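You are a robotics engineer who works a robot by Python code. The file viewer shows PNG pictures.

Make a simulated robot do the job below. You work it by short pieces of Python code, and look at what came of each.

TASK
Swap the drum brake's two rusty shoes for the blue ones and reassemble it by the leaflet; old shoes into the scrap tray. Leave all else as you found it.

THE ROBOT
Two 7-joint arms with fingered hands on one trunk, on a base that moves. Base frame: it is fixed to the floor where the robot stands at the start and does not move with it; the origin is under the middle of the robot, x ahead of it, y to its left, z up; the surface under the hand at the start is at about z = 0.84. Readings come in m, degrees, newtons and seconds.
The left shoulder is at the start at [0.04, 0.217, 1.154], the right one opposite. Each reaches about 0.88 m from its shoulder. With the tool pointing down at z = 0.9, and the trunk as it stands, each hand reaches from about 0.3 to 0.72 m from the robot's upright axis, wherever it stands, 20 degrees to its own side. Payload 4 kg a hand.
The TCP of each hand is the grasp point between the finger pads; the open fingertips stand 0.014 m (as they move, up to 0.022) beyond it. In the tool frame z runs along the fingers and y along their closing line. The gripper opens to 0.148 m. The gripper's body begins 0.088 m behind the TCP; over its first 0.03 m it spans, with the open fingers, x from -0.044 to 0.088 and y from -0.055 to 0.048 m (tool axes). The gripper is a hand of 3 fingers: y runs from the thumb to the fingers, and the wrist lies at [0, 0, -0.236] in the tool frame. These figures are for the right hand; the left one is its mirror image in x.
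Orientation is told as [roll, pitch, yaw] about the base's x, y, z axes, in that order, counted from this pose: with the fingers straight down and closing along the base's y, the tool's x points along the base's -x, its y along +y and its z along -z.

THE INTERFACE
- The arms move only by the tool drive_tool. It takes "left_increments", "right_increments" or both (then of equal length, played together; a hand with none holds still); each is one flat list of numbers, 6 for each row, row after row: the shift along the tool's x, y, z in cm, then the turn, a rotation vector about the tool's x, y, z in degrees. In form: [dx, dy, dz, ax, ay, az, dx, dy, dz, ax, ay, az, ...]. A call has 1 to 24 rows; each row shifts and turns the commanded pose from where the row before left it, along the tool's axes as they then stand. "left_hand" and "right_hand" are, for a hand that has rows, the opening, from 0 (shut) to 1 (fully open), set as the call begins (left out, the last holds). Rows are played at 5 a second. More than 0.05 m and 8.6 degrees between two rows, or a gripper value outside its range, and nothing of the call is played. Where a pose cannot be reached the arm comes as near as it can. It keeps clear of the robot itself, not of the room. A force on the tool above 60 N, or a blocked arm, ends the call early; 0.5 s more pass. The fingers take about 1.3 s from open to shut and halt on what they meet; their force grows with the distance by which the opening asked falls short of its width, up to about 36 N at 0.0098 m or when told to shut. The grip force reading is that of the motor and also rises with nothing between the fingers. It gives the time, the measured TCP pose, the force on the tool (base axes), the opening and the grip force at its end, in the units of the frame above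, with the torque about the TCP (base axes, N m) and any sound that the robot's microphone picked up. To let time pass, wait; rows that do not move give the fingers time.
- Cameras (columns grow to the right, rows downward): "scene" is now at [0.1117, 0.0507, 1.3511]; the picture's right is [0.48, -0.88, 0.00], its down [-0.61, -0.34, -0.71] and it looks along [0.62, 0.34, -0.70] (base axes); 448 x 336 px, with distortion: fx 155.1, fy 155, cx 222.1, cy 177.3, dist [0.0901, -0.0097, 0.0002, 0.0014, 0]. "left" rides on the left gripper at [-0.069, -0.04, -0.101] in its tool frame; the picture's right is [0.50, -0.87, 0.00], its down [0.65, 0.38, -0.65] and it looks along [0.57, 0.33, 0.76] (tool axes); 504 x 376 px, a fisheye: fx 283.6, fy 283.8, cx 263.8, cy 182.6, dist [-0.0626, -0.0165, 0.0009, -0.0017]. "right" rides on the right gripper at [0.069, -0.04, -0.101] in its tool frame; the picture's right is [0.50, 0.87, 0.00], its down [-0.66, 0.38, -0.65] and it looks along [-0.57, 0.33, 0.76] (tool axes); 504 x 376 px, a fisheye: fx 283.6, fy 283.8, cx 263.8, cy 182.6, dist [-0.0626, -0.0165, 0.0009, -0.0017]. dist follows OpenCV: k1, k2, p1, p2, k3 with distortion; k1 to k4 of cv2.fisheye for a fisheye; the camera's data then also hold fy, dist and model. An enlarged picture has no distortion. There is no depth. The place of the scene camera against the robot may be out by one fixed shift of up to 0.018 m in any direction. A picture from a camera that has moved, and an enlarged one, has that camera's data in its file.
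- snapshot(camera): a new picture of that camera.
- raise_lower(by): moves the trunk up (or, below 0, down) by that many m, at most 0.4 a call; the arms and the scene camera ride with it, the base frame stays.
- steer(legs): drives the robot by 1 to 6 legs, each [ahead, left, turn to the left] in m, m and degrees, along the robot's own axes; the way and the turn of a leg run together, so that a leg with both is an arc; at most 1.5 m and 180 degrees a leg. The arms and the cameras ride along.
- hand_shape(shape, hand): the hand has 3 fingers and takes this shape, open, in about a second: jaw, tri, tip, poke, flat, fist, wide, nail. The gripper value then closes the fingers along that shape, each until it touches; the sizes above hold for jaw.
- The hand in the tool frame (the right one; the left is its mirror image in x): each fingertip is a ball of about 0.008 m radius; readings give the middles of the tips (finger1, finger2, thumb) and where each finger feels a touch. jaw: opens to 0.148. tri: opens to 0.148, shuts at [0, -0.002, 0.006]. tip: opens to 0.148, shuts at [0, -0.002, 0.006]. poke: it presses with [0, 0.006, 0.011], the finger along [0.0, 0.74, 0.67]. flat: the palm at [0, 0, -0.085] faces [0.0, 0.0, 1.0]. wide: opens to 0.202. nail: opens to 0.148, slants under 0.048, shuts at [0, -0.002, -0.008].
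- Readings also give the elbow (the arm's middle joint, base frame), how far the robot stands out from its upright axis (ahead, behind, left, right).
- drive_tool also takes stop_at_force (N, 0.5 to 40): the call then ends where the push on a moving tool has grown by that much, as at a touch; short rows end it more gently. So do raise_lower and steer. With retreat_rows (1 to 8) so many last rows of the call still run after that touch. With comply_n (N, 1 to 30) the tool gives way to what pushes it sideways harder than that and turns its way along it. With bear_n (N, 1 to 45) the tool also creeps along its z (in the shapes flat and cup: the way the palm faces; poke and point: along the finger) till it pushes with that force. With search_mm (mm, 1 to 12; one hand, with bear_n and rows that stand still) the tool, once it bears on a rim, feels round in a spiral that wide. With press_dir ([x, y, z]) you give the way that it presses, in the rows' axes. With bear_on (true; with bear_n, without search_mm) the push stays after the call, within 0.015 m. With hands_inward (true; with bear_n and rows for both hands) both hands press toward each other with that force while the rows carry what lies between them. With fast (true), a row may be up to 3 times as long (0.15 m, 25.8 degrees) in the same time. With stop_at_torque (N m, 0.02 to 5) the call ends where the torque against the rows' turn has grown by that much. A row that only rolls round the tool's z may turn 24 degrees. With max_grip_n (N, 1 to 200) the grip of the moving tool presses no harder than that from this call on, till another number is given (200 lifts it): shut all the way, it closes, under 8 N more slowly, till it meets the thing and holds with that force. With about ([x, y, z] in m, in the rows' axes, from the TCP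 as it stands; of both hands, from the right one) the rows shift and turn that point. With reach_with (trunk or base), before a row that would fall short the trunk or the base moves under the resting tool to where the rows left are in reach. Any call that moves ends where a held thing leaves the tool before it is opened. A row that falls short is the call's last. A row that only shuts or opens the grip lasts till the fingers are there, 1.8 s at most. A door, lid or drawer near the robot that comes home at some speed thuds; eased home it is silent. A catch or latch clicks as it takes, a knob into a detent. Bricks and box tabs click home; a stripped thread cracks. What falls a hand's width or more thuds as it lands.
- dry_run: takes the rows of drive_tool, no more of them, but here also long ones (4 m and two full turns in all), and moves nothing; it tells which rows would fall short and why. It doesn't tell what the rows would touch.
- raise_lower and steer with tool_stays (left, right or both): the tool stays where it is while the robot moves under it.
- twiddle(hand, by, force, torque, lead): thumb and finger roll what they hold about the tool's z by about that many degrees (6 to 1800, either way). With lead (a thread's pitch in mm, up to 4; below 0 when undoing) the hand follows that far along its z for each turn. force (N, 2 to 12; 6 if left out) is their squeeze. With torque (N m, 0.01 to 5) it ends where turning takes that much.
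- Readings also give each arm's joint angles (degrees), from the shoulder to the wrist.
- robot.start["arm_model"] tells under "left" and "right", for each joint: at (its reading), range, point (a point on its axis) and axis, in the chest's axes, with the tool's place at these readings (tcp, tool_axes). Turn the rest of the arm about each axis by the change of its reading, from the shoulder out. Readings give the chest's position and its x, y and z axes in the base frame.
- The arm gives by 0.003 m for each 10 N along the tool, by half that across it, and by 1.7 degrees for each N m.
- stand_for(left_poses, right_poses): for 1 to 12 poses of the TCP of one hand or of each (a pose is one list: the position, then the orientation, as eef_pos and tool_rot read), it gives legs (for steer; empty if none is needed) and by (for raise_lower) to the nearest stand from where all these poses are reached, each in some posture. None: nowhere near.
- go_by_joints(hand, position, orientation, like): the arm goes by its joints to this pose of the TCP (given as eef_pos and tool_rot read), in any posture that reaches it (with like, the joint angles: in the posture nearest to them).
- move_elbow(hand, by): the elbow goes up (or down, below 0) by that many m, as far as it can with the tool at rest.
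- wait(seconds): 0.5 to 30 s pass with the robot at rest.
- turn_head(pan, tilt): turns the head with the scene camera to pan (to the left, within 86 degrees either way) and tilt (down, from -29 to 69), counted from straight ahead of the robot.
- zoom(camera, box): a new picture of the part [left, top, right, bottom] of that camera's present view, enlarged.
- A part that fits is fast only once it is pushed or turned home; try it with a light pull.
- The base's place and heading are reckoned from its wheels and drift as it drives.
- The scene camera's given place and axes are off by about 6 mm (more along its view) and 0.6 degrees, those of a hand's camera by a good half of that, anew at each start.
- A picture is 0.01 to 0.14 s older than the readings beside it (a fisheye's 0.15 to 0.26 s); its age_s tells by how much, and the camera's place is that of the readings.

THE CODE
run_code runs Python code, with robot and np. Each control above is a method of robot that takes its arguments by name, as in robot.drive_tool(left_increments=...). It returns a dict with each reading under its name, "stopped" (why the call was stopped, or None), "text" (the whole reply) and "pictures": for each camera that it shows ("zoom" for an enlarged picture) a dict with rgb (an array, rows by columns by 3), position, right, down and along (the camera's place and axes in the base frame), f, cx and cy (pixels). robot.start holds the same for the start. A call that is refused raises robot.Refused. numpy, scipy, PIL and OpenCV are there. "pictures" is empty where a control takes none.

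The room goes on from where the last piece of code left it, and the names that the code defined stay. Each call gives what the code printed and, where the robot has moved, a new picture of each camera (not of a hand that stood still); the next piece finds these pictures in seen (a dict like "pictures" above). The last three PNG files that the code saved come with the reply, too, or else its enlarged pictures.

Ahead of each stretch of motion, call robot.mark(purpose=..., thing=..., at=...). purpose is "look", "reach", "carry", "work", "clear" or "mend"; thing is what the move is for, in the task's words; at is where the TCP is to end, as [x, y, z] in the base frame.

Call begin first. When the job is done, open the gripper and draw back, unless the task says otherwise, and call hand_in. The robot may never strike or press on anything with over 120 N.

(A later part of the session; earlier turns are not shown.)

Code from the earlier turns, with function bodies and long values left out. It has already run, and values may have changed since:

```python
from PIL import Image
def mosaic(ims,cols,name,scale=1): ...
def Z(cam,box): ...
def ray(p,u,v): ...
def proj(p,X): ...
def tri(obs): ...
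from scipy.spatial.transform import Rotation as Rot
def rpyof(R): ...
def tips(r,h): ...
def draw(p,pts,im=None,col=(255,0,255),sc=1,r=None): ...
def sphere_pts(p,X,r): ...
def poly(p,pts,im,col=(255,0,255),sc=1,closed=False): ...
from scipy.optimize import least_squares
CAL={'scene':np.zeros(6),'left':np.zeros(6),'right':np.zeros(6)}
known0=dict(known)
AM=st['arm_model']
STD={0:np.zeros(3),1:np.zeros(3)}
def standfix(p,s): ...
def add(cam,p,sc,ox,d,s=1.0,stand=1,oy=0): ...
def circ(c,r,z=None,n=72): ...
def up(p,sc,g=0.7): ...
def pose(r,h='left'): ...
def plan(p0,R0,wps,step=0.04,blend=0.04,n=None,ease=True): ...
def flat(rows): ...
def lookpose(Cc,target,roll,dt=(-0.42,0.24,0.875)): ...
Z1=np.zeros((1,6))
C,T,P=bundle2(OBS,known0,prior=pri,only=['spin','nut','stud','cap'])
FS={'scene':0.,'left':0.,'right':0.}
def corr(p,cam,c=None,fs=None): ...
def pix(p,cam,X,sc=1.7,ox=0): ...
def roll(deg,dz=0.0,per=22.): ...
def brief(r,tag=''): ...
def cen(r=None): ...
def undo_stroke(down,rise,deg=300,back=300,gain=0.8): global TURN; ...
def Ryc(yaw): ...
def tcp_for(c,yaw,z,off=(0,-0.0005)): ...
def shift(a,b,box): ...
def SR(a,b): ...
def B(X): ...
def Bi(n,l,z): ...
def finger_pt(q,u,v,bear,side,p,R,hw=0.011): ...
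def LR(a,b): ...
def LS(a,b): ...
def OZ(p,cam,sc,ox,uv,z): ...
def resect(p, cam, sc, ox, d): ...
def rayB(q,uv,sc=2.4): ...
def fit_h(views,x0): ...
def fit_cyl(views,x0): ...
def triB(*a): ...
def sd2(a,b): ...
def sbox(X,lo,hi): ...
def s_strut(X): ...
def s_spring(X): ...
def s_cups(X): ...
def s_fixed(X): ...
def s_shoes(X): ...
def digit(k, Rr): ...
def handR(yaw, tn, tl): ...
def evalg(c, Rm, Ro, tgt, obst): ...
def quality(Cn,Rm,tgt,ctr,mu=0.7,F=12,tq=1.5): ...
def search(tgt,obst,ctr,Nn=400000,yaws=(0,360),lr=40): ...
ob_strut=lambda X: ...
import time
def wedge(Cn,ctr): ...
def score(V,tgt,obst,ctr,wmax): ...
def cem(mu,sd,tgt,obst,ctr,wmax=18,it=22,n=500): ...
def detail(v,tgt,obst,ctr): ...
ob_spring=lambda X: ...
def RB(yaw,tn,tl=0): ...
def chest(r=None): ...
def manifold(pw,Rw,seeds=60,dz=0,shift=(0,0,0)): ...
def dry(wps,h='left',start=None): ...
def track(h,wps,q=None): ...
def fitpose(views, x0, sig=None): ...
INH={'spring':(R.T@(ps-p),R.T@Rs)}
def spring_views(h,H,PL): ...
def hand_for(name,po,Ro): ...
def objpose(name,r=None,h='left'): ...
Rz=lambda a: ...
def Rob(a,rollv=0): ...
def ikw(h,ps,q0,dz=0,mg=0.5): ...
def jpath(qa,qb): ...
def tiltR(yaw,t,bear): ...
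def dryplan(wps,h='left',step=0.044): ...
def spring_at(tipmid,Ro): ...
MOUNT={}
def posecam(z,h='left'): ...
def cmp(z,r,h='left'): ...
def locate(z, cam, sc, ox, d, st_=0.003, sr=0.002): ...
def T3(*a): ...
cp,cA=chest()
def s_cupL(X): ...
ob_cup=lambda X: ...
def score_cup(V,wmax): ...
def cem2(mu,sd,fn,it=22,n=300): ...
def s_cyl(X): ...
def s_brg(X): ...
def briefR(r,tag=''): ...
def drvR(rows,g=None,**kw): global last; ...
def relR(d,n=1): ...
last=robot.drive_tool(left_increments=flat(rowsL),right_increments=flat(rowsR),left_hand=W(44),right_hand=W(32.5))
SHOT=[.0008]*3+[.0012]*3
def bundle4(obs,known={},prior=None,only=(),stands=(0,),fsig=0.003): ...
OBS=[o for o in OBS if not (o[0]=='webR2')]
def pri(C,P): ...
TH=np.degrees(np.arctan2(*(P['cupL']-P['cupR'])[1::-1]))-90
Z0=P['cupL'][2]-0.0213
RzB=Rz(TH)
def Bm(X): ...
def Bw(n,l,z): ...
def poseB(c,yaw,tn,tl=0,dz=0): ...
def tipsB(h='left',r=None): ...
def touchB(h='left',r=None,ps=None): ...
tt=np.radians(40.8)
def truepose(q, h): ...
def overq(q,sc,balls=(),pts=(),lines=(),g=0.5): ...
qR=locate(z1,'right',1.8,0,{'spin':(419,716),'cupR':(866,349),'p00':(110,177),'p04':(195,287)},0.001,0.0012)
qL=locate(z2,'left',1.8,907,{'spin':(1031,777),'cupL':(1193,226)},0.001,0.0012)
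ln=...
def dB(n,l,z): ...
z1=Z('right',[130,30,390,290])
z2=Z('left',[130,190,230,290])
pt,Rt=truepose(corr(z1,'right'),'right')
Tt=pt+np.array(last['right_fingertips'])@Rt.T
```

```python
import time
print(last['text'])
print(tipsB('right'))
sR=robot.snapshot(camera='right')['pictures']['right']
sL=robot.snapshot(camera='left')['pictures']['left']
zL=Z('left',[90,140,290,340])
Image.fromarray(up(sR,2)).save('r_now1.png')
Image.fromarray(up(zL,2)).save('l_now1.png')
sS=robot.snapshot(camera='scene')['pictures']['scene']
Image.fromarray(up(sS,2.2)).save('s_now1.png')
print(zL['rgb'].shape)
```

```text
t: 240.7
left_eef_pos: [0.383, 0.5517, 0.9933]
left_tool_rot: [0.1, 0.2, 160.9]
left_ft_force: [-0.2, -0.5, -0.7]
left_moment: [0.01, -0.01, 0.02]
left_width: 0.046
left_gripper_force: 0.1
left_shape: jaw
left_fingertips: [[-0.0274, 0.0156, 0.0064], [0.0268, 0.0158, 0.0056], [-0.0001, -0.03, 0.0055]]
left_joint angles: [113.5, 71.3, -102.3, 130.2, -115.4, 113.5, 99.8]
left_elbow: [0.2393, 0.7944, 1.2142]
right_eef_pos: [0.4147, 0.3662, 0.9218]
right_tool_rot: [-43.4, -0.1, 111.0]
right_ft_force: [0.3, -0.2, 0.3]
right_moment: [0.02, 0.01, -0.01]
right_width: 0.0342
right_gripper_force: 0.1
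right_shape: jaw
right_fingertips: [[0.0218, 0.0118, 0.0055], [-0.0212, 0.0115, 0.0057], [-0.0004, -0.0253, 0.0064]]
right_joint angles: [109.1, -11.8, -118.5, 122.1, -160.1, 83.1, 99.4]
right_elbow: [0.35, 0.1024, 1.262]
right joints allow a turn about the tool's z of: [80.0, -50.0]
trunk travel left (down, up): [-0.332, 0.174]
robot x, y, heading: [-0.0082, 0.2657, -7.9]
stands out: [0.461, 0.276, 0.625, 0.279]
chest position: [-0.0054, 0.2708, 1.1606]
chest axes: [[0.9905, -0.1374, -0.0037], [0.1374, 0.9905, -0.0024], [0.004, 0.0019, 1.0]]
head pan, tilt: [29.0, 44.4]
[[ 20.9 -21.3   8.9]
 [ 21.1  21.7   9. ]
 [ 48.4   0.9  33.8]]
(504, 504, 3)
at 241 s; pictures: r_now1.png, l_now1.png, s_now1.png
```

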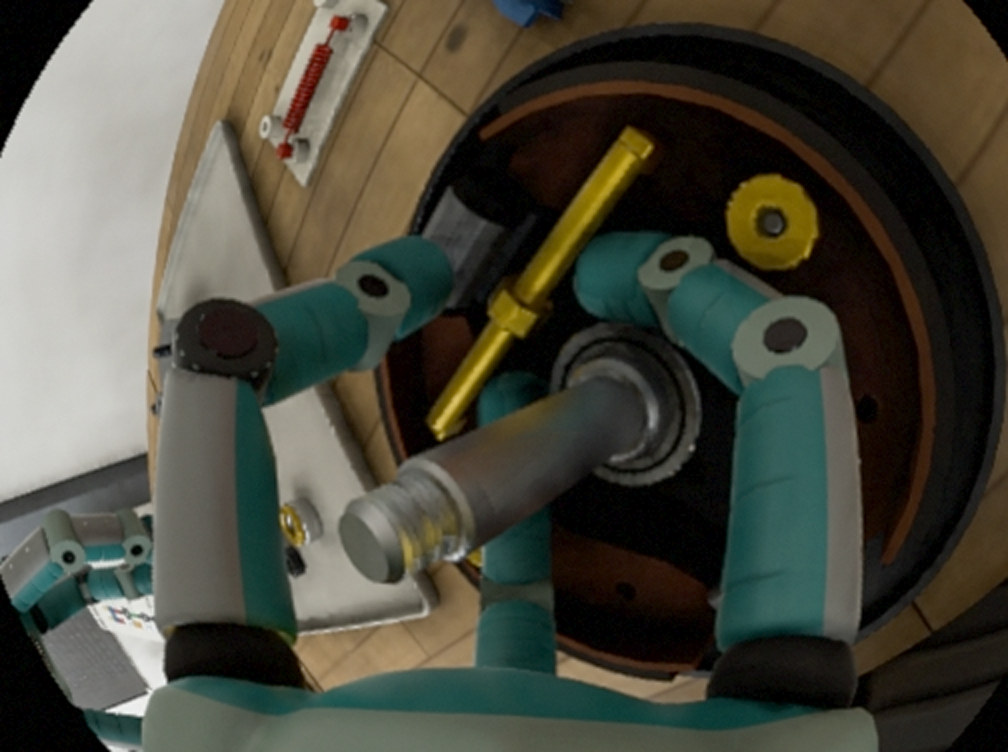

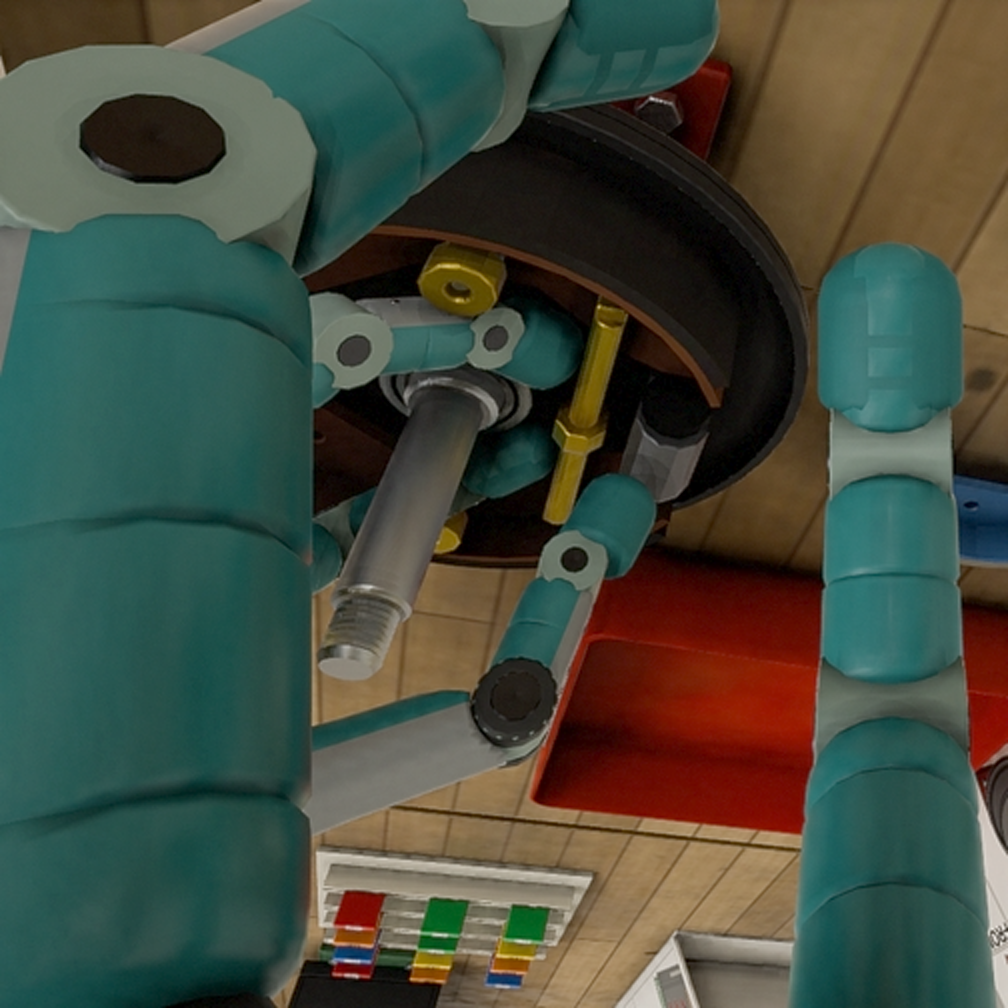

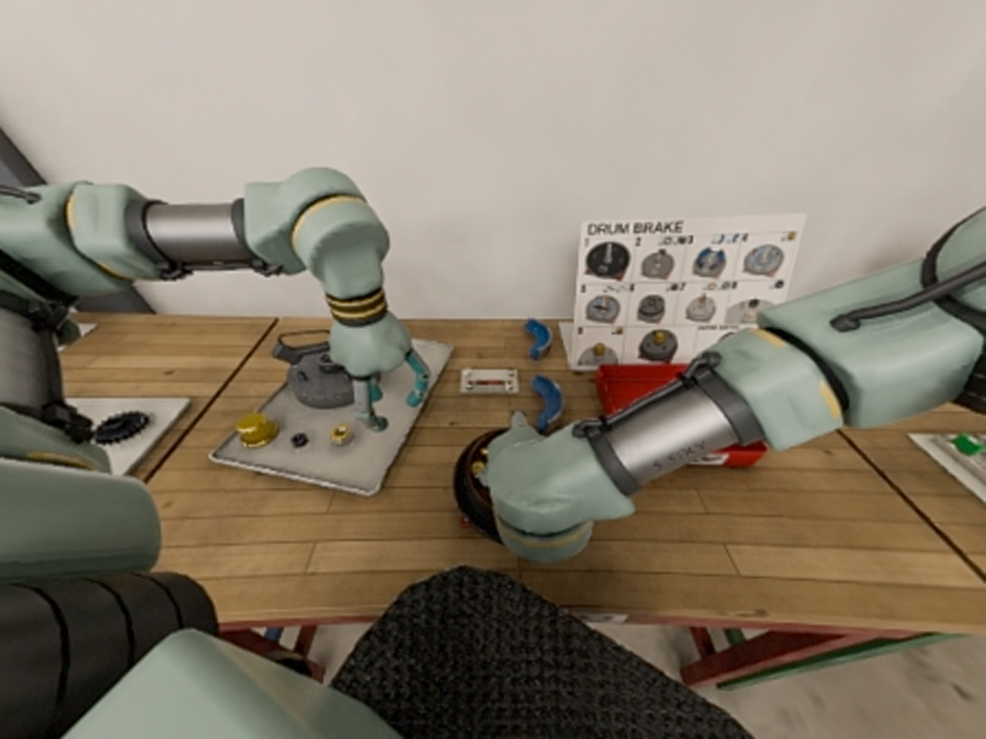

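```python
pR,RR=pose(last,'right')
robot.mark(purpose='reach',thing='strut',at=(pR+dB(0.8,-0.4,-3.5)).round(4).tolist())
r=drvR(relR(dB(0.8,-0.4,-3.5),2),stop_at_force=4)
print(tipsB('right'),touchB('right'))
time.sleep(0.3)
zR=Z('right',[190,40,370,240]); zL=Z('left',[160,180,250,270])
mosaic([up(zR,1.6),up(zL,1.6)],2,'strut_a.png')
```

```text
t 241.6 R [0.4158, 0.3666, 0.9185] [-43.4, -0.1, 111.0] F [-0.7, 0.3, 0.5] M [0.0, 0.0, -0.02] w 0.0342 g 0.1 [108.6, -11.8, -118.9, 121.8, -160.6, 83.1, 99.5]  
[[ 22.  -21.3   5.6]
 [ 22.3  21.7   5.7]
 [ 49.6   0.9  30.5]] None
at 242 s; pictures: scene, right, strut_a.png
```

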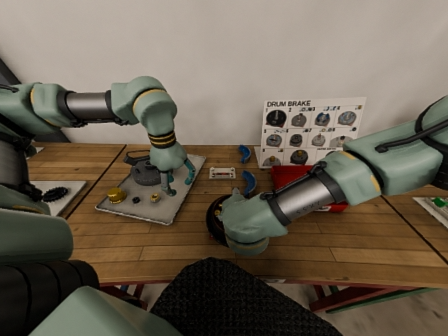

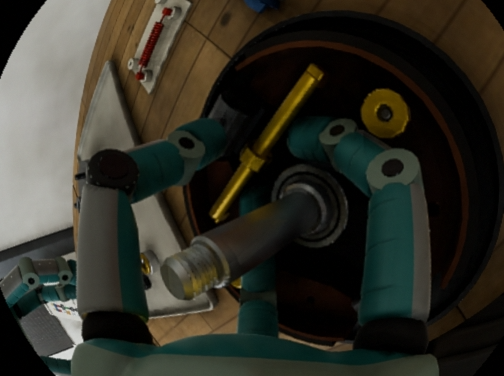

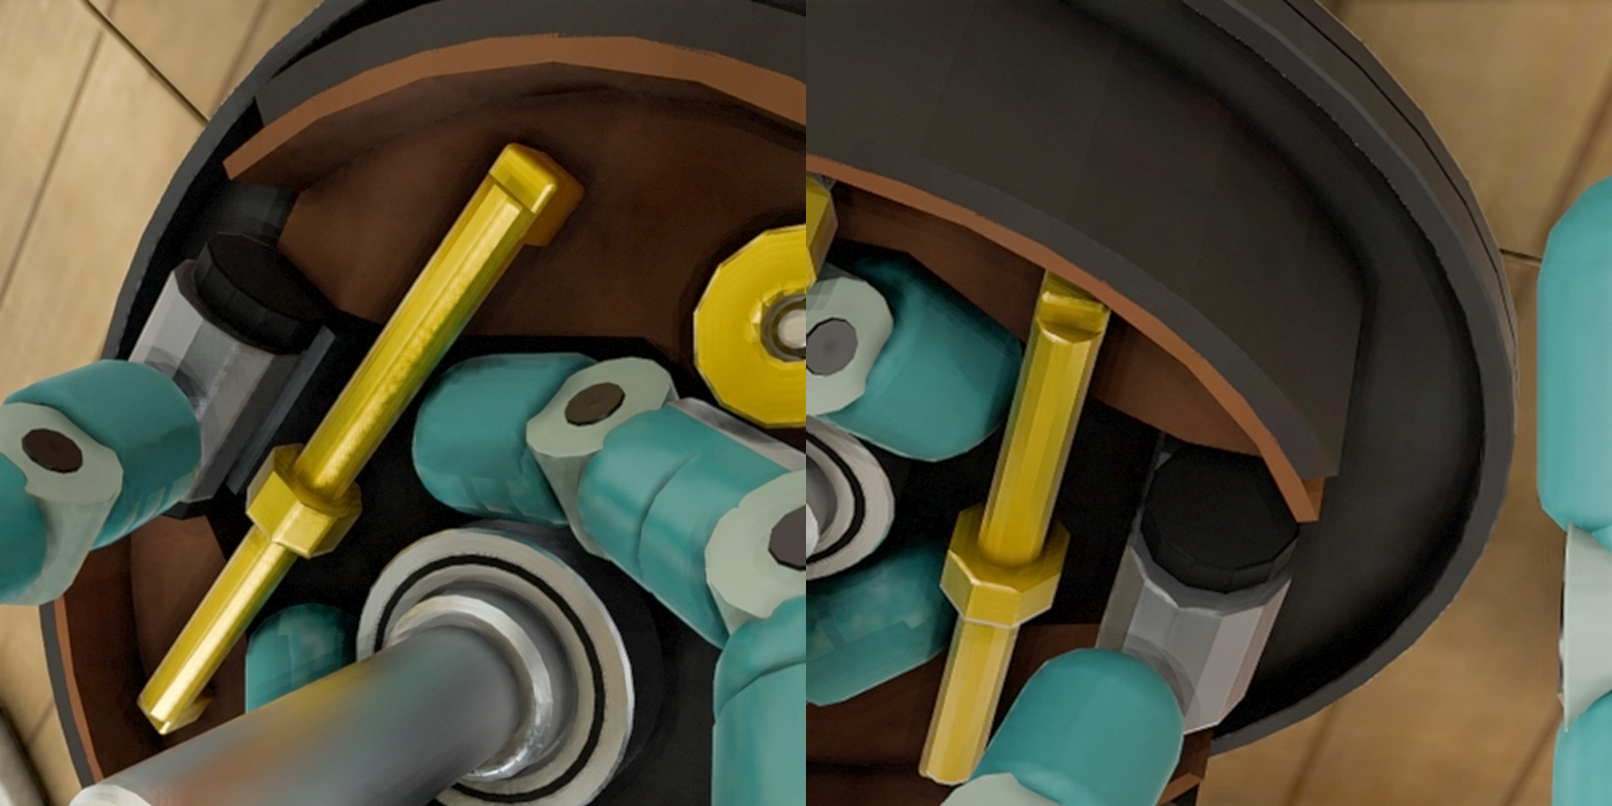

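```python
STR=dict(open=dict(last),zR0=zR,zL0=zL)
robot.mark(purpose='reach',thing='strut',at=last['right_eef_pos'])
r=drvR([Z1]*3,g=0.0,max_grip_n=7)
print(tipsB('right'),touchB('right'),r['right_fingertips'],r.get('right_touch'))
time.sleep(0.3)
zR=Z('right',[190,40,370,240]); zL=Z('left',[160,180,250,270])
mosaic([up(zR,1.6),up(zL,1.6)],2,'strut_b.png')
```

```text
t 243.6 R [0.4156, 0.367, 0.9186] [-43.4, -0.1, 111.0] F [-0.5, -0.03, 0.54] M [-0.01, 0.04, 0.02] w 0.0078 g 6.6 [108.6, -11.8, -118.9, 121.8, -160.5, 83.0, 99.5]  
[[29.6 -7.5  9.4]
 [28.6  8.3  9.3]
 [42.1  1.  24.7]] [[28.6, -6.1, 11.2], [29.9, 5.6, 11.3], [40.9, -0.1, 19.7]] [[0.0084, 0.0037, 0.0081], [-0.0074, 0.0045, 0.0075], [-0.0001, -0.0159, 0.0056]] [[0.007, 0.0032, 0.0061], [-0.0047, 0.0022, 0.007], [0.001, -0.0116, 0.0084]]
at 244 s; pictures: scene, right, strut_b.png
```

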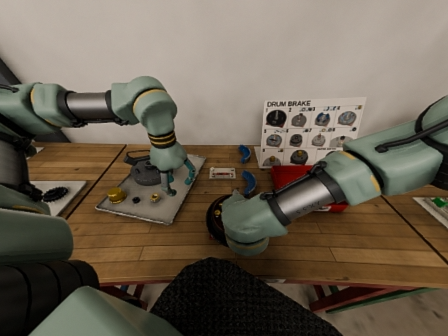

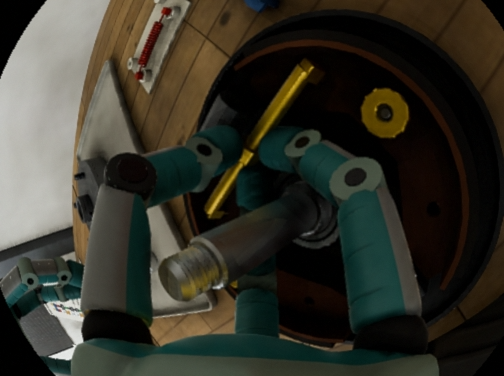

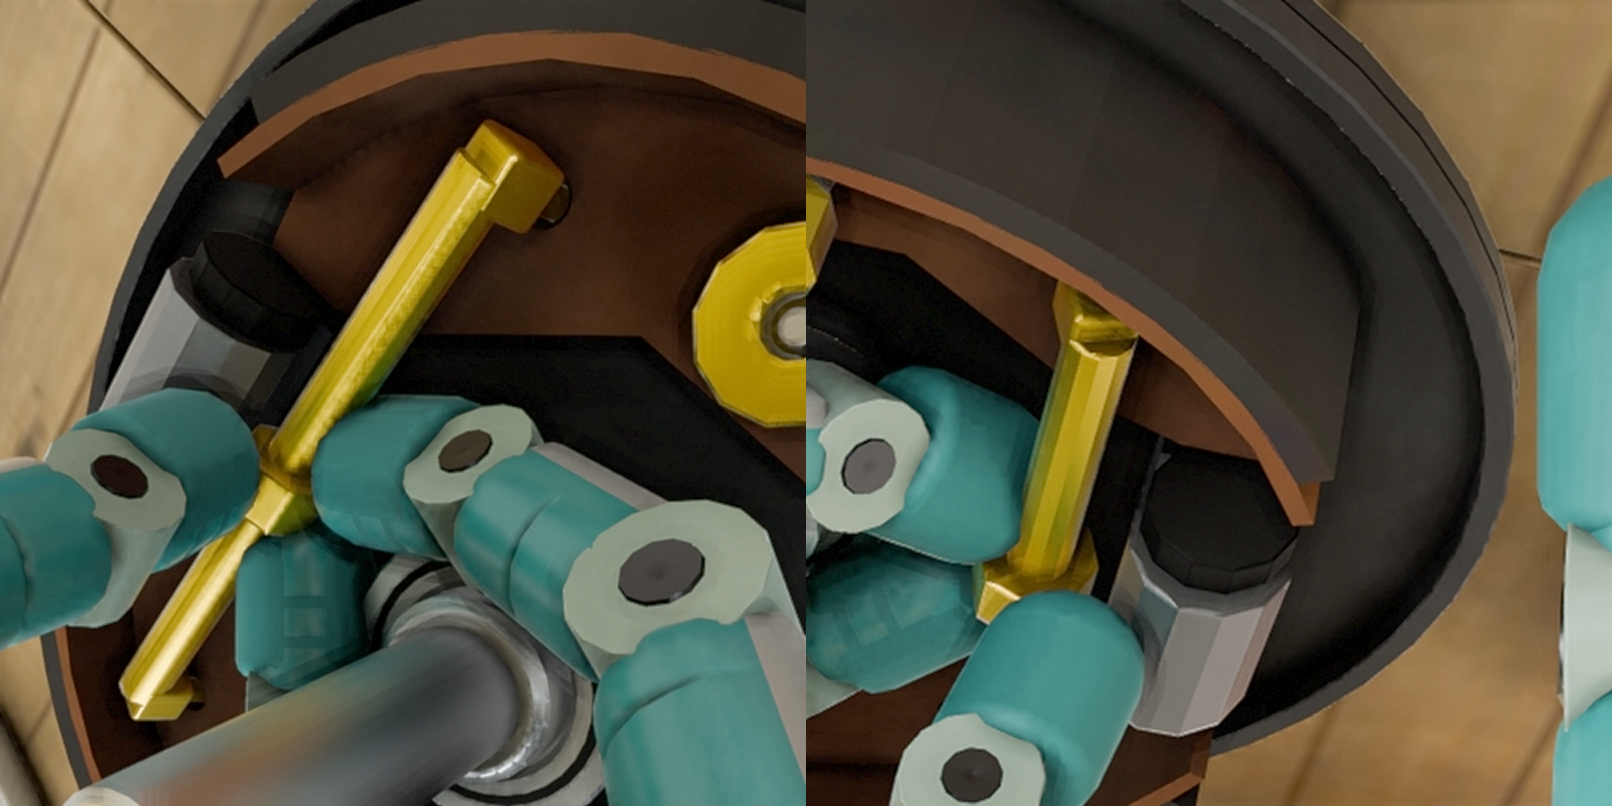

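```python
STR['grip']=dict(last); STR['zR1']=zR; STR['zL1']=zL
a=Z('right',[290,50,335,95]); b=Z('right',[195,185,240,230]); c=Z('right',[225,130,275,180]); d=Z('left',[178,203,208,233])
STR['zz']=(a,b,c,d)
mosaic([up(x,1.4) for x in (a,b,c,d)],2,'strut_c.png')
```

```text
at 244 s; pictures: strut_c.png
```

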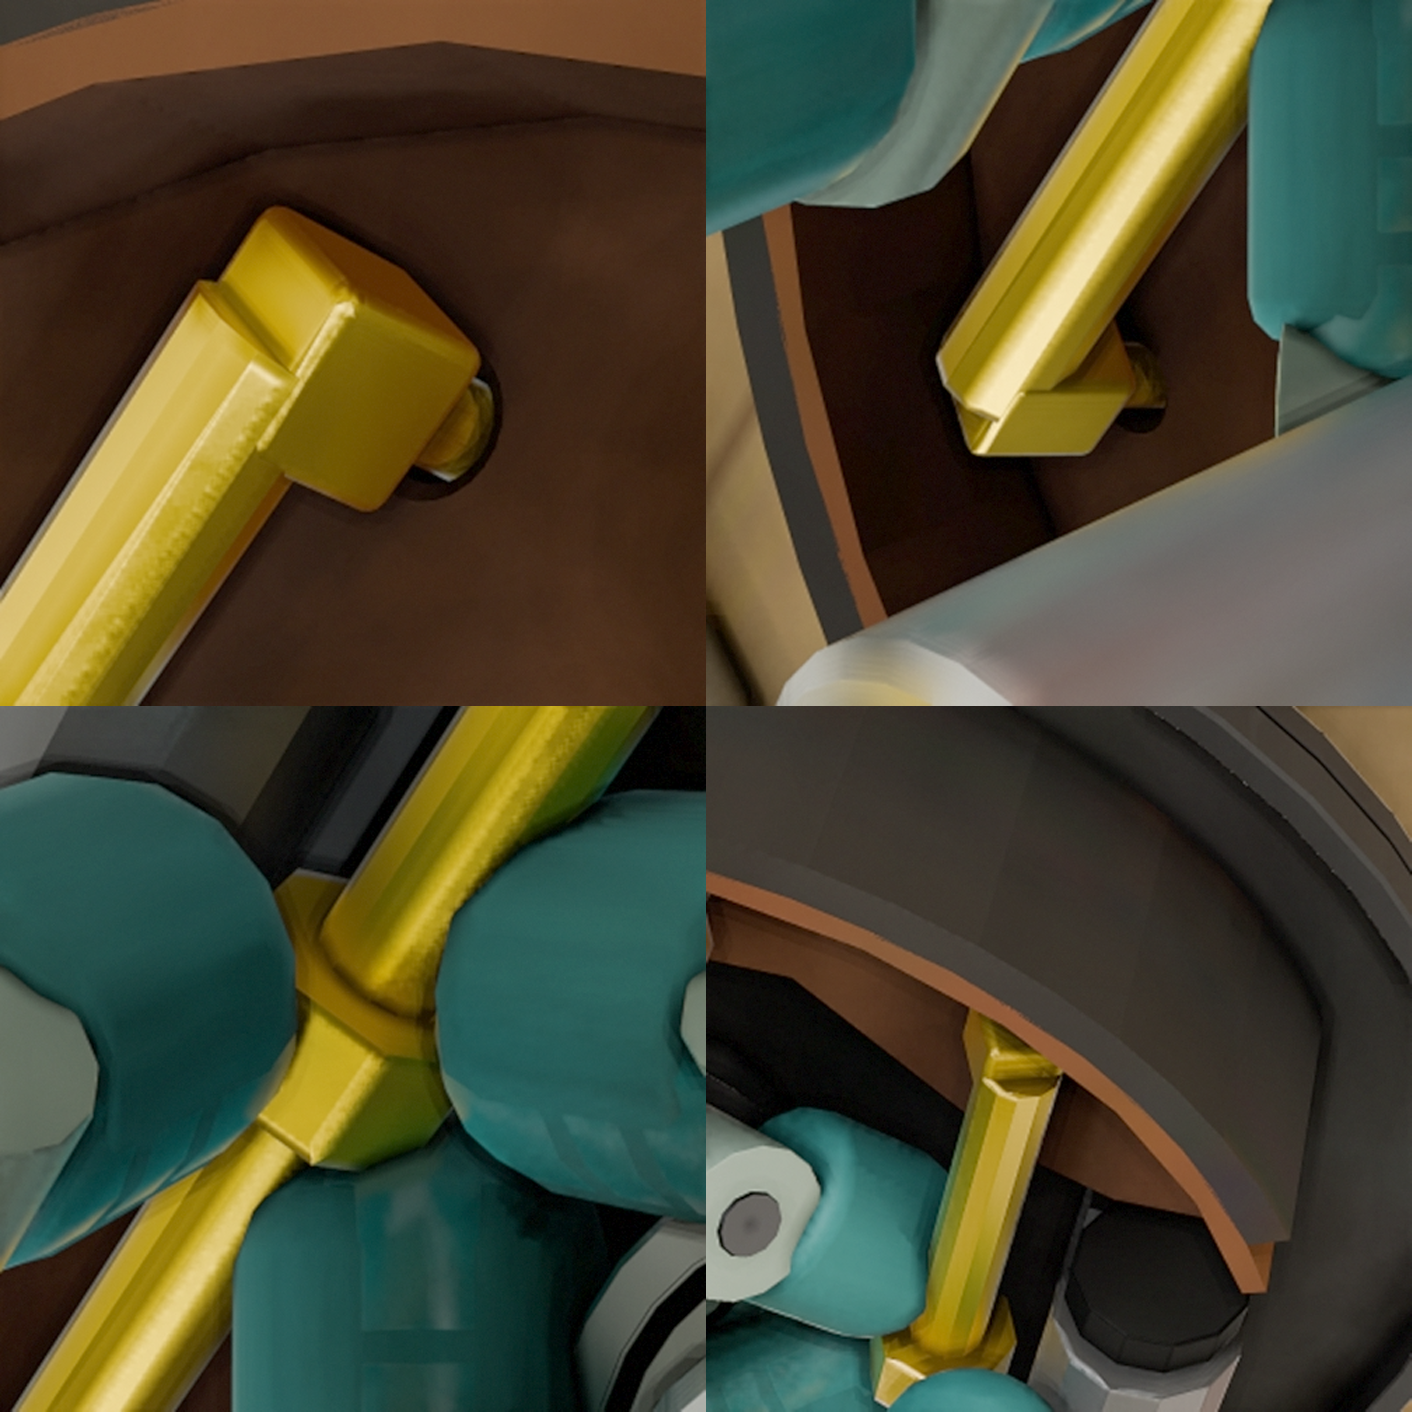

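```python
q0=corr(STR['zR0'],'right'); q1=corr(STR['zR1'],'right'); qa=corr(a,'right'); qb=corr(b,'right')
print(np.round(Bm(q0['position']),1),np.round(Bm(q1['position']),1))
def uvof(uv,sc,ox=0,oy=0): return (np.array(uv,float)-[ox,oy]+0.5)/sc-0.5
# model: origin on web top between pins; x=n, y=l, z up ; dims bw (half n), bl (half l), bh
def corners(bw,bl,bh,L=49):
    return dict(Rto_p=(bw,-L-bl,bh),Rto_m=(-bw,-L-bl,bh),Rti_m=(-bw,-L+bl,bh),Rbo_m=(-bw,-L-bl,0),Rbi_m=(-bw,-L+bl,0),
                Lto_m=(-bw,L+bl,bh),Lti_m=(-bw,L-bl,bh),Lbo_m=(-bw,L+bl,0),Lbi_m=(-bw,L-bl,0))
ob0=[(q0,'Rto_p',uvof((512,143),1.6)),(q0,'Rto_m',uvof((557,180),1.6)),(q0,'Rbo_m',uvof((585,183),1.6)),(q0,'Rbi_m',uvof((546,246),1.6)),(q0,'Lto_m',uvof((162,735),1.6))]
ob1=[(qa,'Rto_p',uvof((273,202),1.4)),(qa,'Rto_m',uvof((346,302),1.4)),(qa,'Rbo_m',uvof((484,356),1.4)),(qa,'Rbi_m',uvof((372,515),1.4)),(qa,'Rti_m',uvof((256,452),1.4)),
     (qb,'Lto_m',uvof((975,457),1.4,706)),(qb,'Lbo_m',uvof((1088,455),1.4,706)),(qb,'Lbi_m',uvof((1133,391),1.4,706)),(qb,'Lti_m',uvof((1022,392),1.4,706))]
def f(x):
    C=corners(*x[:3]); r=[]
    p0=Bw(x[3],x[4],x[5]); R0_=RzB@Rot.from_rotvec([0,0,x[6]]).as_matrix()
    p1=Bw(*x[7:10]); R1_=RzB@Rot.from_rotvec(x[10:13]).as_matrix()
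    for q,k,uv in ob0: r.append(proj(q,p0+R0_@np.array(C[k])/1000)[0]-uv)
    for q,k,uv in ob1: r.append((proj(q,p1+R1_@np.array(C[k])/1000)[0]-uv)/3)
    r.append((x[3:6]-[34.1,0,2.7])/1.5); r.append([x[6]/0.02])
    return np.concatenate(r)
s=least_squares(f,[4,4,12,34.1,0,2.7,0,35,0,4,0,0.3,0])
print(np.round(s.x[:10],1),np.degrees(s.x[[6,10,11,12]]).round(1),np.round(s.fun,1))
```

```text
[-16.3 -70.2 117.8] [-16.2 -69.8 117.9]
[ 3.5  3.6  7.9 34.2  1.1  3.5 -0.  35.1  1.2  6.6] [-0.1 -0.6 21.  -0.6] [ 0.2 -1.1 -0.2  0.1  0.2  3.  -0.3 -2.3  0.2  0.2  0.2  0.8  2.1 -1.5 -0.4  0.7  0.4 -1.1 -2.4  1.1  0.2  0.5 -0.3  0.2  0.3 -0.4 -0.1 -0.3  0.1  0.7  0.6
 -0.1]
at 244 s; pictures: none, as the robot has not moved
```

```python
pR,RR=pose(last,'right')
pS=Bw(*s.x[7:10]); RS=RzB@Rot.from_rotvec(s.x[10:13]).as_matrix()
tp,tR=truepose(q1,'right'); print('true vs reading',(tp-pR)*1000)
INH['strut']=(tR.T@(pS-tp),tR.T@RS); print(INH['strut'])
STR['fit']=s.x.copy()
park=lookpose(np.array([0.31,0.05,1.11]),[0.393,0.357,0.915],-45,dt=(-0.27,0.157,0.95))
print(park[0],rpyof(park[1]),park[1][:,2])
print(pR,rpyof(RR))
```

```text
true vs reading [-1.3846  0.4918 -0.079 ]
(array([0.0007, 0.0008, 0.0146]), array([[ 0.0158, -0.9999, -0.0068],
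       [-0.4342, -0.0008, -0.9008],
       [ 0.9007,  0.0172, -0.4341]]))
[0.3628 0.1255 1.0201] [ 26.2719  69.8722 -63.9524] [ 0.028   0.9508 -0.3086]
[0.4156 0.367  0.9186] [-43.4  -0.1 111. ]
at 244 s; pictures: none, as the robot has not moved
```

```python
sR=robot.snapshot(camera='right')['pictures']['right']
def dirtool(u,v):
    o,d=ray(sR,u,v); return RR.T@d/np.linalg.norm(d)
qn=np.array(last['right_joint angles']); rg=np.array(AM['right']['range']); print(rg.tolist())
cp,cA=chest() if callable(chest) and chest() is not None else (cp,cA)
res=[]
for nm,uv in (('ur',(390,80)),('ul',(150,75)),('uc',(245,55))):
  dt=dirtool(*uv)
  for Cb in [(-60,-270,230),(-130,-250,230),(-20,-290,250),(-100,-230,280),(-150,-280,200)]:
    Cc=Bw(*Cb)
    for rl in range(-180,180,20):
        ps=lookpose(Cc,Bw(0,0,12),rl,dt)
        ang=np.degrees(Rot.from_matrix(RR.T@ps[1]).magnitude())
        if ang>100 or ps[1][2,2]>-0.2: continue
        q,e=ikw('right',ps,qn)
        if e>1: continue
        mg=np.minimum(q-rg[:,0],rg[:,1]-q).min()
        res.append((round(ang),nm,Cb,rl,q.tolist(),round(mg),np.round(Bm(ps[0])).tolist(),np.round(Bm(ps[0]-0.236*ps[1][:,2])).tolist()))
res.sort(key=lambda t:t[0])
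for t in res[:30]: print(t)
```

```text
[[-66.0, 170.0], [-23.0, 147.0], [-147.0, 147.0], [2.0, 144.0], [-164.0, 164.0], [-164.0, 164.0], [-172.0, 172.0]]
(28, 'ul', (-130, -250, 230), 100, [118.0, 44.0, -101.0, 143.0, -104.0, 65.0, 40.0], 1, [-149.0, -163.0, 138.0], [-233.0, -232.0, 347.0])
(31, 'uc', (-100, -230, 280), 100, [111.0, 45.0, -86.0, 139.0, -100.0, 65.0, 33.0], 5, [-115.0, -134.0, 196.0], [-221.0, -237.0, 380.0])
(31, 'uc', (-100, -230, 280), 120, [108.0, 39.0, -79.0, 133.0, -99.0, 76.0, 47.0], 11, [-106.0, -124.0, 208.0], [-196.0, -220.0, 404.0])
(32, 'ul', (-100, -230, 280), 100, [116.0, 36.0, -89.0, 134.0, -99.0, 85.0, 27.0], 10, [-132.0, -158.0, 178.0], [-197.0, -202.0, 400.0])
(34, 'uc', (-130, -250, 230), 120, [109.0, 48.0, -91.0, 143.0, -103.0, 56.0, 60.0], 1, [-124.0, -134.0, 174.0], [-234.0, -250.0, 347.0])
(38, 'ul', (-130, -250, 230), 120, [107.0, 41.0, -85.0, 135.0, -95.0, 80.0, 45.0], 9, [-150.0, -148.0, 155.0], [-197.0, -231.0, 370.0])
(38, 'ul', (-100, -230, 280), 80, [123.0, 41.0, -101.0, 141.0, -106.0, 69.0, 19.0], 3, [-124.0, -176.0, 166.0], [-225.0, -220.0, 374.0])
(38, 'ul', (-100, -230, 280), 120, [111.0, 32.0, -82.0, 125.0, -94.0, 96.0, 36.0], 19, [-132.0, -141.0, 192.0], [-160.0, -195.0, 421.0])
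(39, 'ul', (-150, -280, 200), 120, [105.0, 52.0, -90.0, 140.0, -94.0, 70.0, 42.0], 4, [-164.0, -170.0, 135.0], [-225.0, -275.0, 337.0])
(40, 'ul', (-60, -270, 230), 100, [105.0, 45.0, -91.0, 127.0, -97.0, 76.0, 3.0], 17, [-101.0, -191.0, 137.0], [-164.0, -279.0, 347.0])
(41, 'ur', (-100, -230, 280), 140, [115.0, 40.0, -90.0, 140.0, -127.0, 56.0, 98.0], 4, [-49.0, -117.0, 247.0], [-220.0, -211.0, 379.0])
(41, 'uc', (-60, -270, 230), 120, [93.0, 46.0, -75.0, 125.0, -91.0, 72.0, 19.0], 19, [-84.0, -157.0, 173.0], [-160.0, -296.0, 348.0])
(41, 'uc', (-100, -230, 280), 80, [112.0, 50.0, -94.0, 141.0, -101.0, 53.0, 14.0], 3, [-118.0, -147.0, 184.0], [-235.0, -262.0, 353.0])
(42, 'uc', (-100, -230, 280), 140, [106.0, 34.0, -75.0, 125.0, -97.0, 85.0, 59.0], 19, [-93.0, -117.0, 218.0], [-163.0, -212.0, 422.0])
(43, 'ul', (-60, -270, 230), 120, [102.0, 39.0, -84.0, 120.0, -93.0, 90.0, 13.0], 24, [-106.0, -177.0, 154.0], [-130.0, -267.0, 370.0])
(43, 'uc', (-60, -270, 230), 100, [90.0, 51.0, -77.0, 128.0, -91.0, 63.0, -0.0], 16, [-90.0, -167.0, 159.0], [-180.0, -314.0, 320.0])
(45, 'uc', (-20, -290, 250), 120, [90.0, 42.0, -69.0, 112.0, -89.0, 86.0, -3.0], 32, [-61.0, -183.0, 191.0], [-115.0, -329.0, 369.0])
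(46, 'ul', (-60, -270, 230), 80, [108.0, 50.0, -100.0, 131.0, -101.0, 59.0, -8.0], 13, [-90.0, -205.0, 123.0], [-188.0, -298.0, 317.0])
(47, 'ul', (-20, -290, 250), 100, [102.0, 43.0, -86.0, 115.0, -94.0, 87.0, -20.0], 29, [-73.0, -220.0, 156.0], [-121.0, -312.0, 368.0])
(47, 'ul', (-20, -290, 250), 120, [103.0, 37.0, -83.0, 108.0, -92.0, 100.0, -8.0], 36, [-79.0, -206.0, 172.0], [-89.0, -295.0, 391.0])
(47, 'uc', (-60, -270, 230), 140, [93.0, 40.0, -72.0, 119.0, -91.0, 81.0, 34.0], 25, [-72.0, -150.0, 185.0], [-130.0, -286.0, 370.0])
(47, 'uc', (-130, -250, 230), 140, [103.0, 44.0, -80.0, 135.0, -98.0, 68.0, 69.0], 9, [-111.0, -131.0, 186.0], [-202.0, -248.0, 369.0])
(48, 'uc', (-20, -290, 250), 140, [93.0, 36.0, -70.0, 106.0, -89.0, 94.0, 14.0], 38, [-50.0, -174.0, 203.0], [-87.0, -313.0, 390.0])
(49, 'ur', (-60, -270, 230), 140, [103.0, 49.0, -92.0, 131.0, -108.0, 34.0, 71.0], 13, [-30.0, -146.0, 216.0], [-184.0, -289.0, 324.0])
(49, 'ur', (-20, -290, 250), 140, [82.0, 44.0, -63.0, 118.0, -94.0, 59.0, 34.0], 26, [-9.0, -163.0, 234.0], [-140.0, -325.0, 344.0])
(50, 'uc', (-20, -290, 250), 100, [85.0, 46.0, -67.0, 114.0, -87.0, 80.0, -23.0], 30, [-66.0, -194.0, 177.0], [-132.0, -350.0, 341.0])
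(51, 'ur', (-60, -270, 230), 120, [121.0, 49.0, -123.0, 133.0, -149.0, -3.0, 111.0], 11, [-54.0, -142.0, 214.0], [-198.0, -313.0, 290.0])
(51, 'ur', (-100, -230, 280), 160, [113.0, 34.0, -84.0, 132.0, -122.0, 72.0, 102.0], 12, [-29.0, -129.0, 244.0], [-188.0, -195.0, 405.0])
(51, 'uc', (-150, -280, 200), 140, [100.0, 55.0, -84.0, 139.0, -94.0, 57.0, 64.0], 5, [-127.0, -157.0, 170.0], [-230.0, -292.0, 334.0])
(52, 'ur', (-20, -290, 250), 160, [92.0, 40.0, -70.0, 114.0, -99.0, 65.0, 55.0], 30, [14.0, -167.0, 230.0], [-116.0, -303.0, 373.0])
at 244 s; pictures: none, as the robot has not moved
```

```python
dtUL=dirtool(150,75)
park=lookpose(Bw(-35,-305,235),Bw(0,0,12),112,dtUL)
print(np.round(Bm(park[0])),rpyof(park[1]))
def goR(wps,g=None,step=0.04,blend=0.04,n=None,tail=0,check=True,**kw):
    p0,Rr0=pose(last,'right'); rows=plan(p0,Rr0,wps,step,blend,n)
    if tail: rows=np.vstack([rows,np.zeros((tail,6))])
    if check:
        d=robot.dry_run(right_increments=flat(rows))['text']
        if 'every row is in reach' not in d: print(d); raise RuntimeError('out of reach')
    r=drvR(rows,g,**kw); p,R=pose(r,'right')
    print('  rows',len(rows),'err mm',np.round((p-wps[-1][0])*1000,1),'deg',np.round(np.degrees(Rot.from_matrix(R@wps[-1][1].T).as_rotvec()),2)); return r
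w1=(pR+dB(2.7,0,7.5),RR); w2=(pR+dB(2.7,0,112),RR)
print(dryplan([w1,w2,park],'right'))
robot.mark(purpose='carry',thing='strut',at=park[0].round(4).tolist())
r=drvR(np.vstack([relR(dB(2.7,0,7.5),2),relR(dB(0.3,0,10),1)]),stop_at_force=5)
print(tipsB('right'),r.get('right_touch'))
time.sleep(0.3)
zR=Z('right',[190,40,370,240]); zL=Z('left',[160,180,250,270])
mosaic([up(zR,1.6),up(zL,1.6)],2,'strut_d.png')
```

```text
[ -88. -220.  155.] [-18.7245 -18.9963 139.7284]
('every row is in reach', 10)
 t 244.8 R [0.4159, 0.3679, 0.9199] [-43.3, -0.1, 111.0] F [-3.8, -1.6, -2.1] M [0.01, 0.01, -0.01] w 0.0077 g 6.8 [108.6, -11.7, -118.6, 121.6, -160.2, 83.1, 98.9] STOP stopped in row 3 (right hand): the force on the tool changed by as muc 
[[28.2 -7.2 10.1]
 [30.3  9.  10.6]
 [40.8  2.1 25.2]] [[0.0065, 0.0025, 0.007], [-0.0039, 0.0025, 0.0086], [0.0, -0.0082, 0.0081]]
at 245 s; pictures: scene, strut_d.png
```

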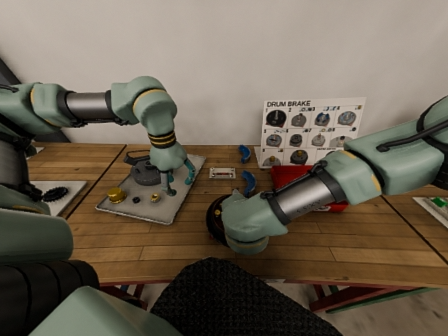

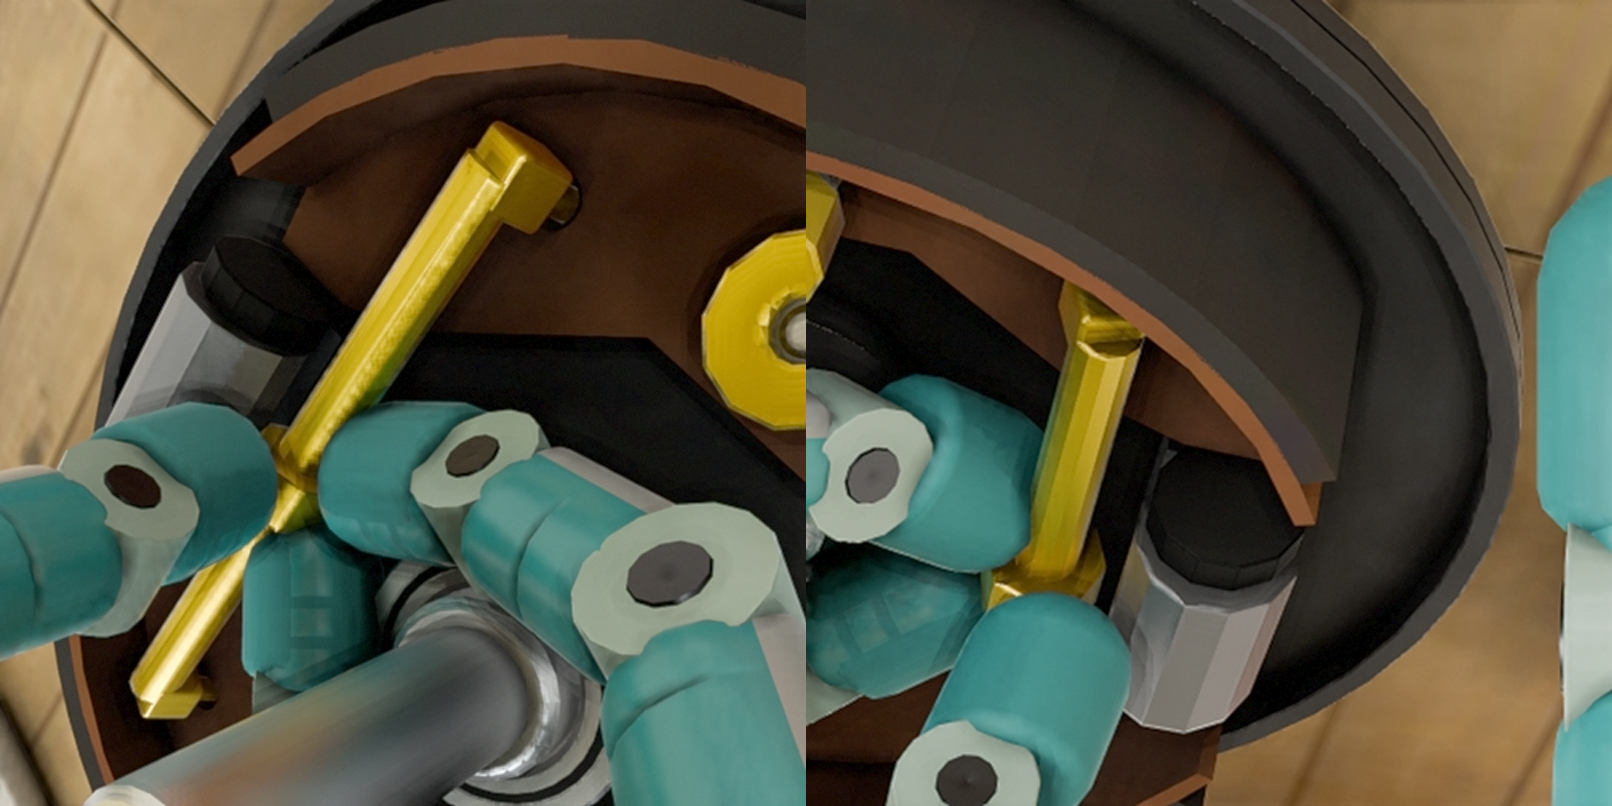

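```python
def FB(h='right',r=None):
    r=r or last; F=np.array(r.get(h+'_mean force',r[h+'_ft_force'])); return np.round(RzB.T@F,2)
robot.mark(purpose='work',thing='strut',at=(pose(last,'right')[0]+dB(-2.2,0,0.5)).round(4).tolist())
r=drvR(np.vstack([relR(dB(-2.2,0,0.5),1),Z1,Z1]))
print(FB(),tipsB('right'),r['right_fingertips'],r.get('right_touch'))
time.sleep(0.3)
zR=Z('right',[190,40,370,240]); zL=Z('left',[160,180,250,270])
mosaic([up(zR,1.6),up(zL,1.6)],2,'strut_e.png')
```

```text
t 245.4 R [0.4158, 0.3679, 0.9199] [-43.3, 0.0, 111.0] F [-3.3, -1.63, -0.81] M [0.01, 0.04, 0.01] w 0.0077 g 7.1 [108.6, -11.7, -118.6, 121.7, -160.3, 83.2, 99.0]  
[-3.66 -0.35 -0.81] [[28.1 -7.2 10.1]
 [30.2  9.  10.6]
 [40.7  2.1 25.2]] [[0.0089, 0.0056, 0.0071], [-0.0073, 0.0037, 0.0083], [-0.0004, -0.0139, 0.0048]] [[0.0062, 0.0027, 0.0075], [-0.003, 0.002, 0.0093], [0.0003, -0.0081, 0.0071]]
at 245 s; pictures: scene, strut_e.png
```

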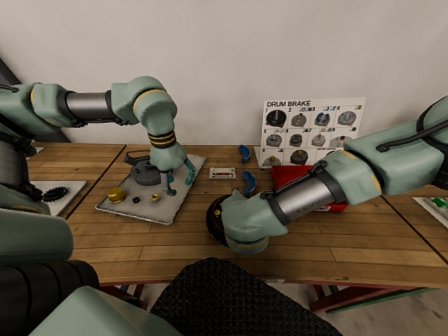

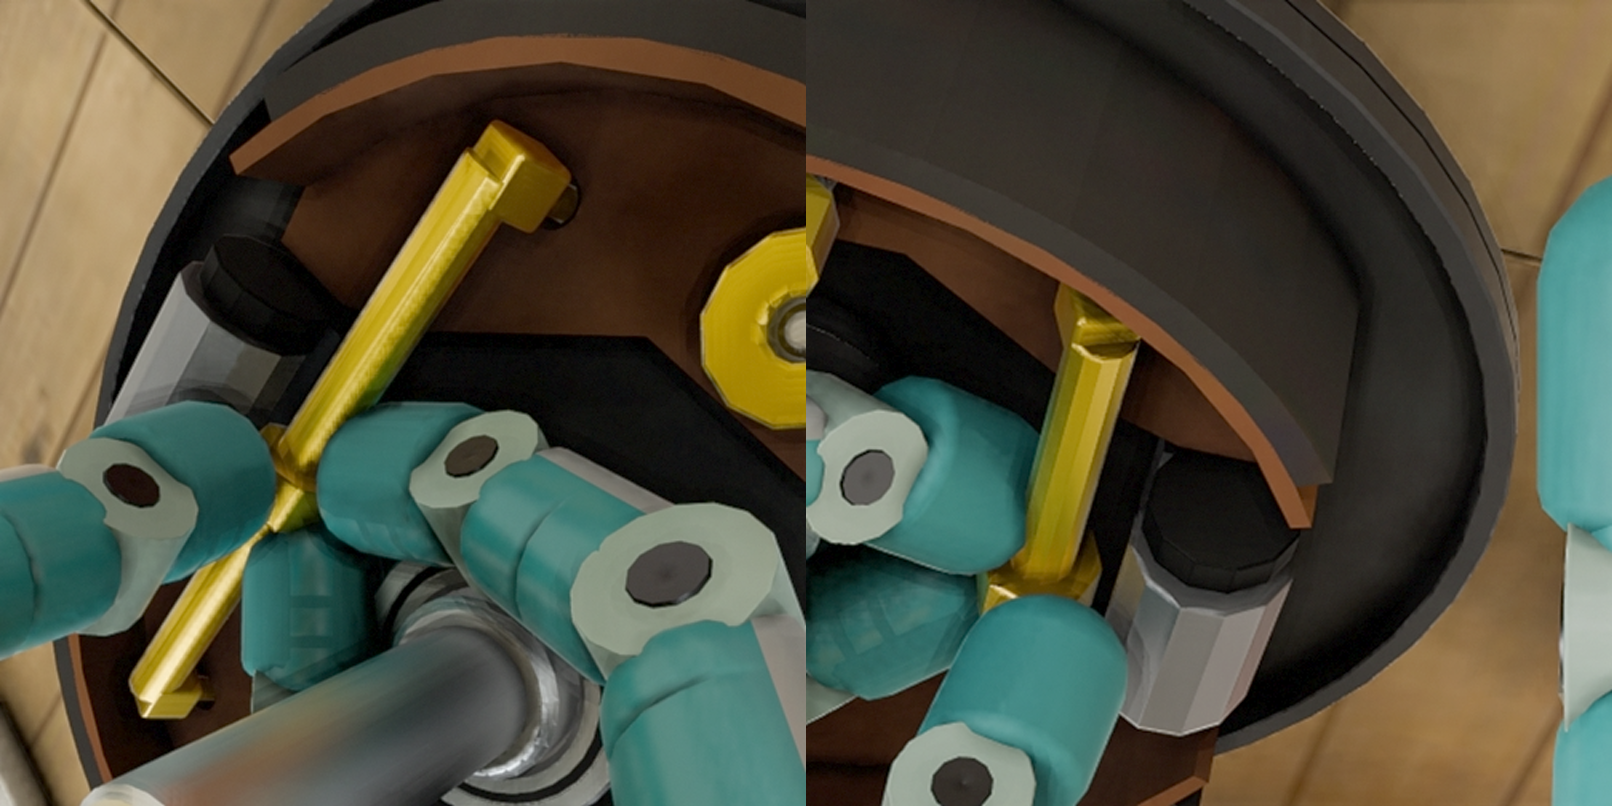

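```python
print(r['text'][:400])
r=drvR(np.vstack([relR(dB(-1.6,0,0.3),1),Z1,Z1,Z1]))
print(FB(),tipsB('right'),r['right_fingertips'],r.get('right_touch'))
time.sleep(0.3)
zR=Z('right',[190,40,370,240]); zL=Z('left',[160,180,250,270])
mosaic([up(zR,1.6),up(zL,1.6)],2,'strut_f.png')
```

```text
t: 245.4
left_eef_pos: [0.3822, 0.5514, 0.9931]
left_tool_rot: [0.1, 0.2, 160.9]
left_ft_force: [0.0, -0.3, -0.7]
left_mean force: [0.37, 0.02, 1.01]
left_moment: [0.0, -0.01, 0.03]
left_width: 0.046
left_gripper_force: 0.0
left_shape: jaw
left_fingertips: [[-0.0274, 0.0156, 0.0064], [0.0268, 0.0158, 0.0056], [-0.0001, -0.03, 0.0055]]
left_joint angles: [113.5, 71.3, -102.3, 130.1, -115.4, 113.5, 
 t 246.7 R [0.4109, 0.3665, 0.9216] [-43.3, 0.0, 111.1] F [-3.48, -1.27, 1.09] M [0.01, 0.01, 0.0] w 0.0072 g 7.1 [108.8, -11.7, -118.4, 122.4, -160.4, 83.6, 99.2]  
[-3.7   0.05  1.09] [[24.7 -4.6 16.3]
 [24.6  5.8 14.9]
 [33.7  1.9 26.7]] [[0.0067, 0.0013, 0.005], [-0.0037, 0.0023, 0.006], [0.0003, -0.0124, 0.0037]] [None, None, [0.0007, -0.0084, 0.0089]]
at 247 s; pictures: scene, right, strut_f.png
```

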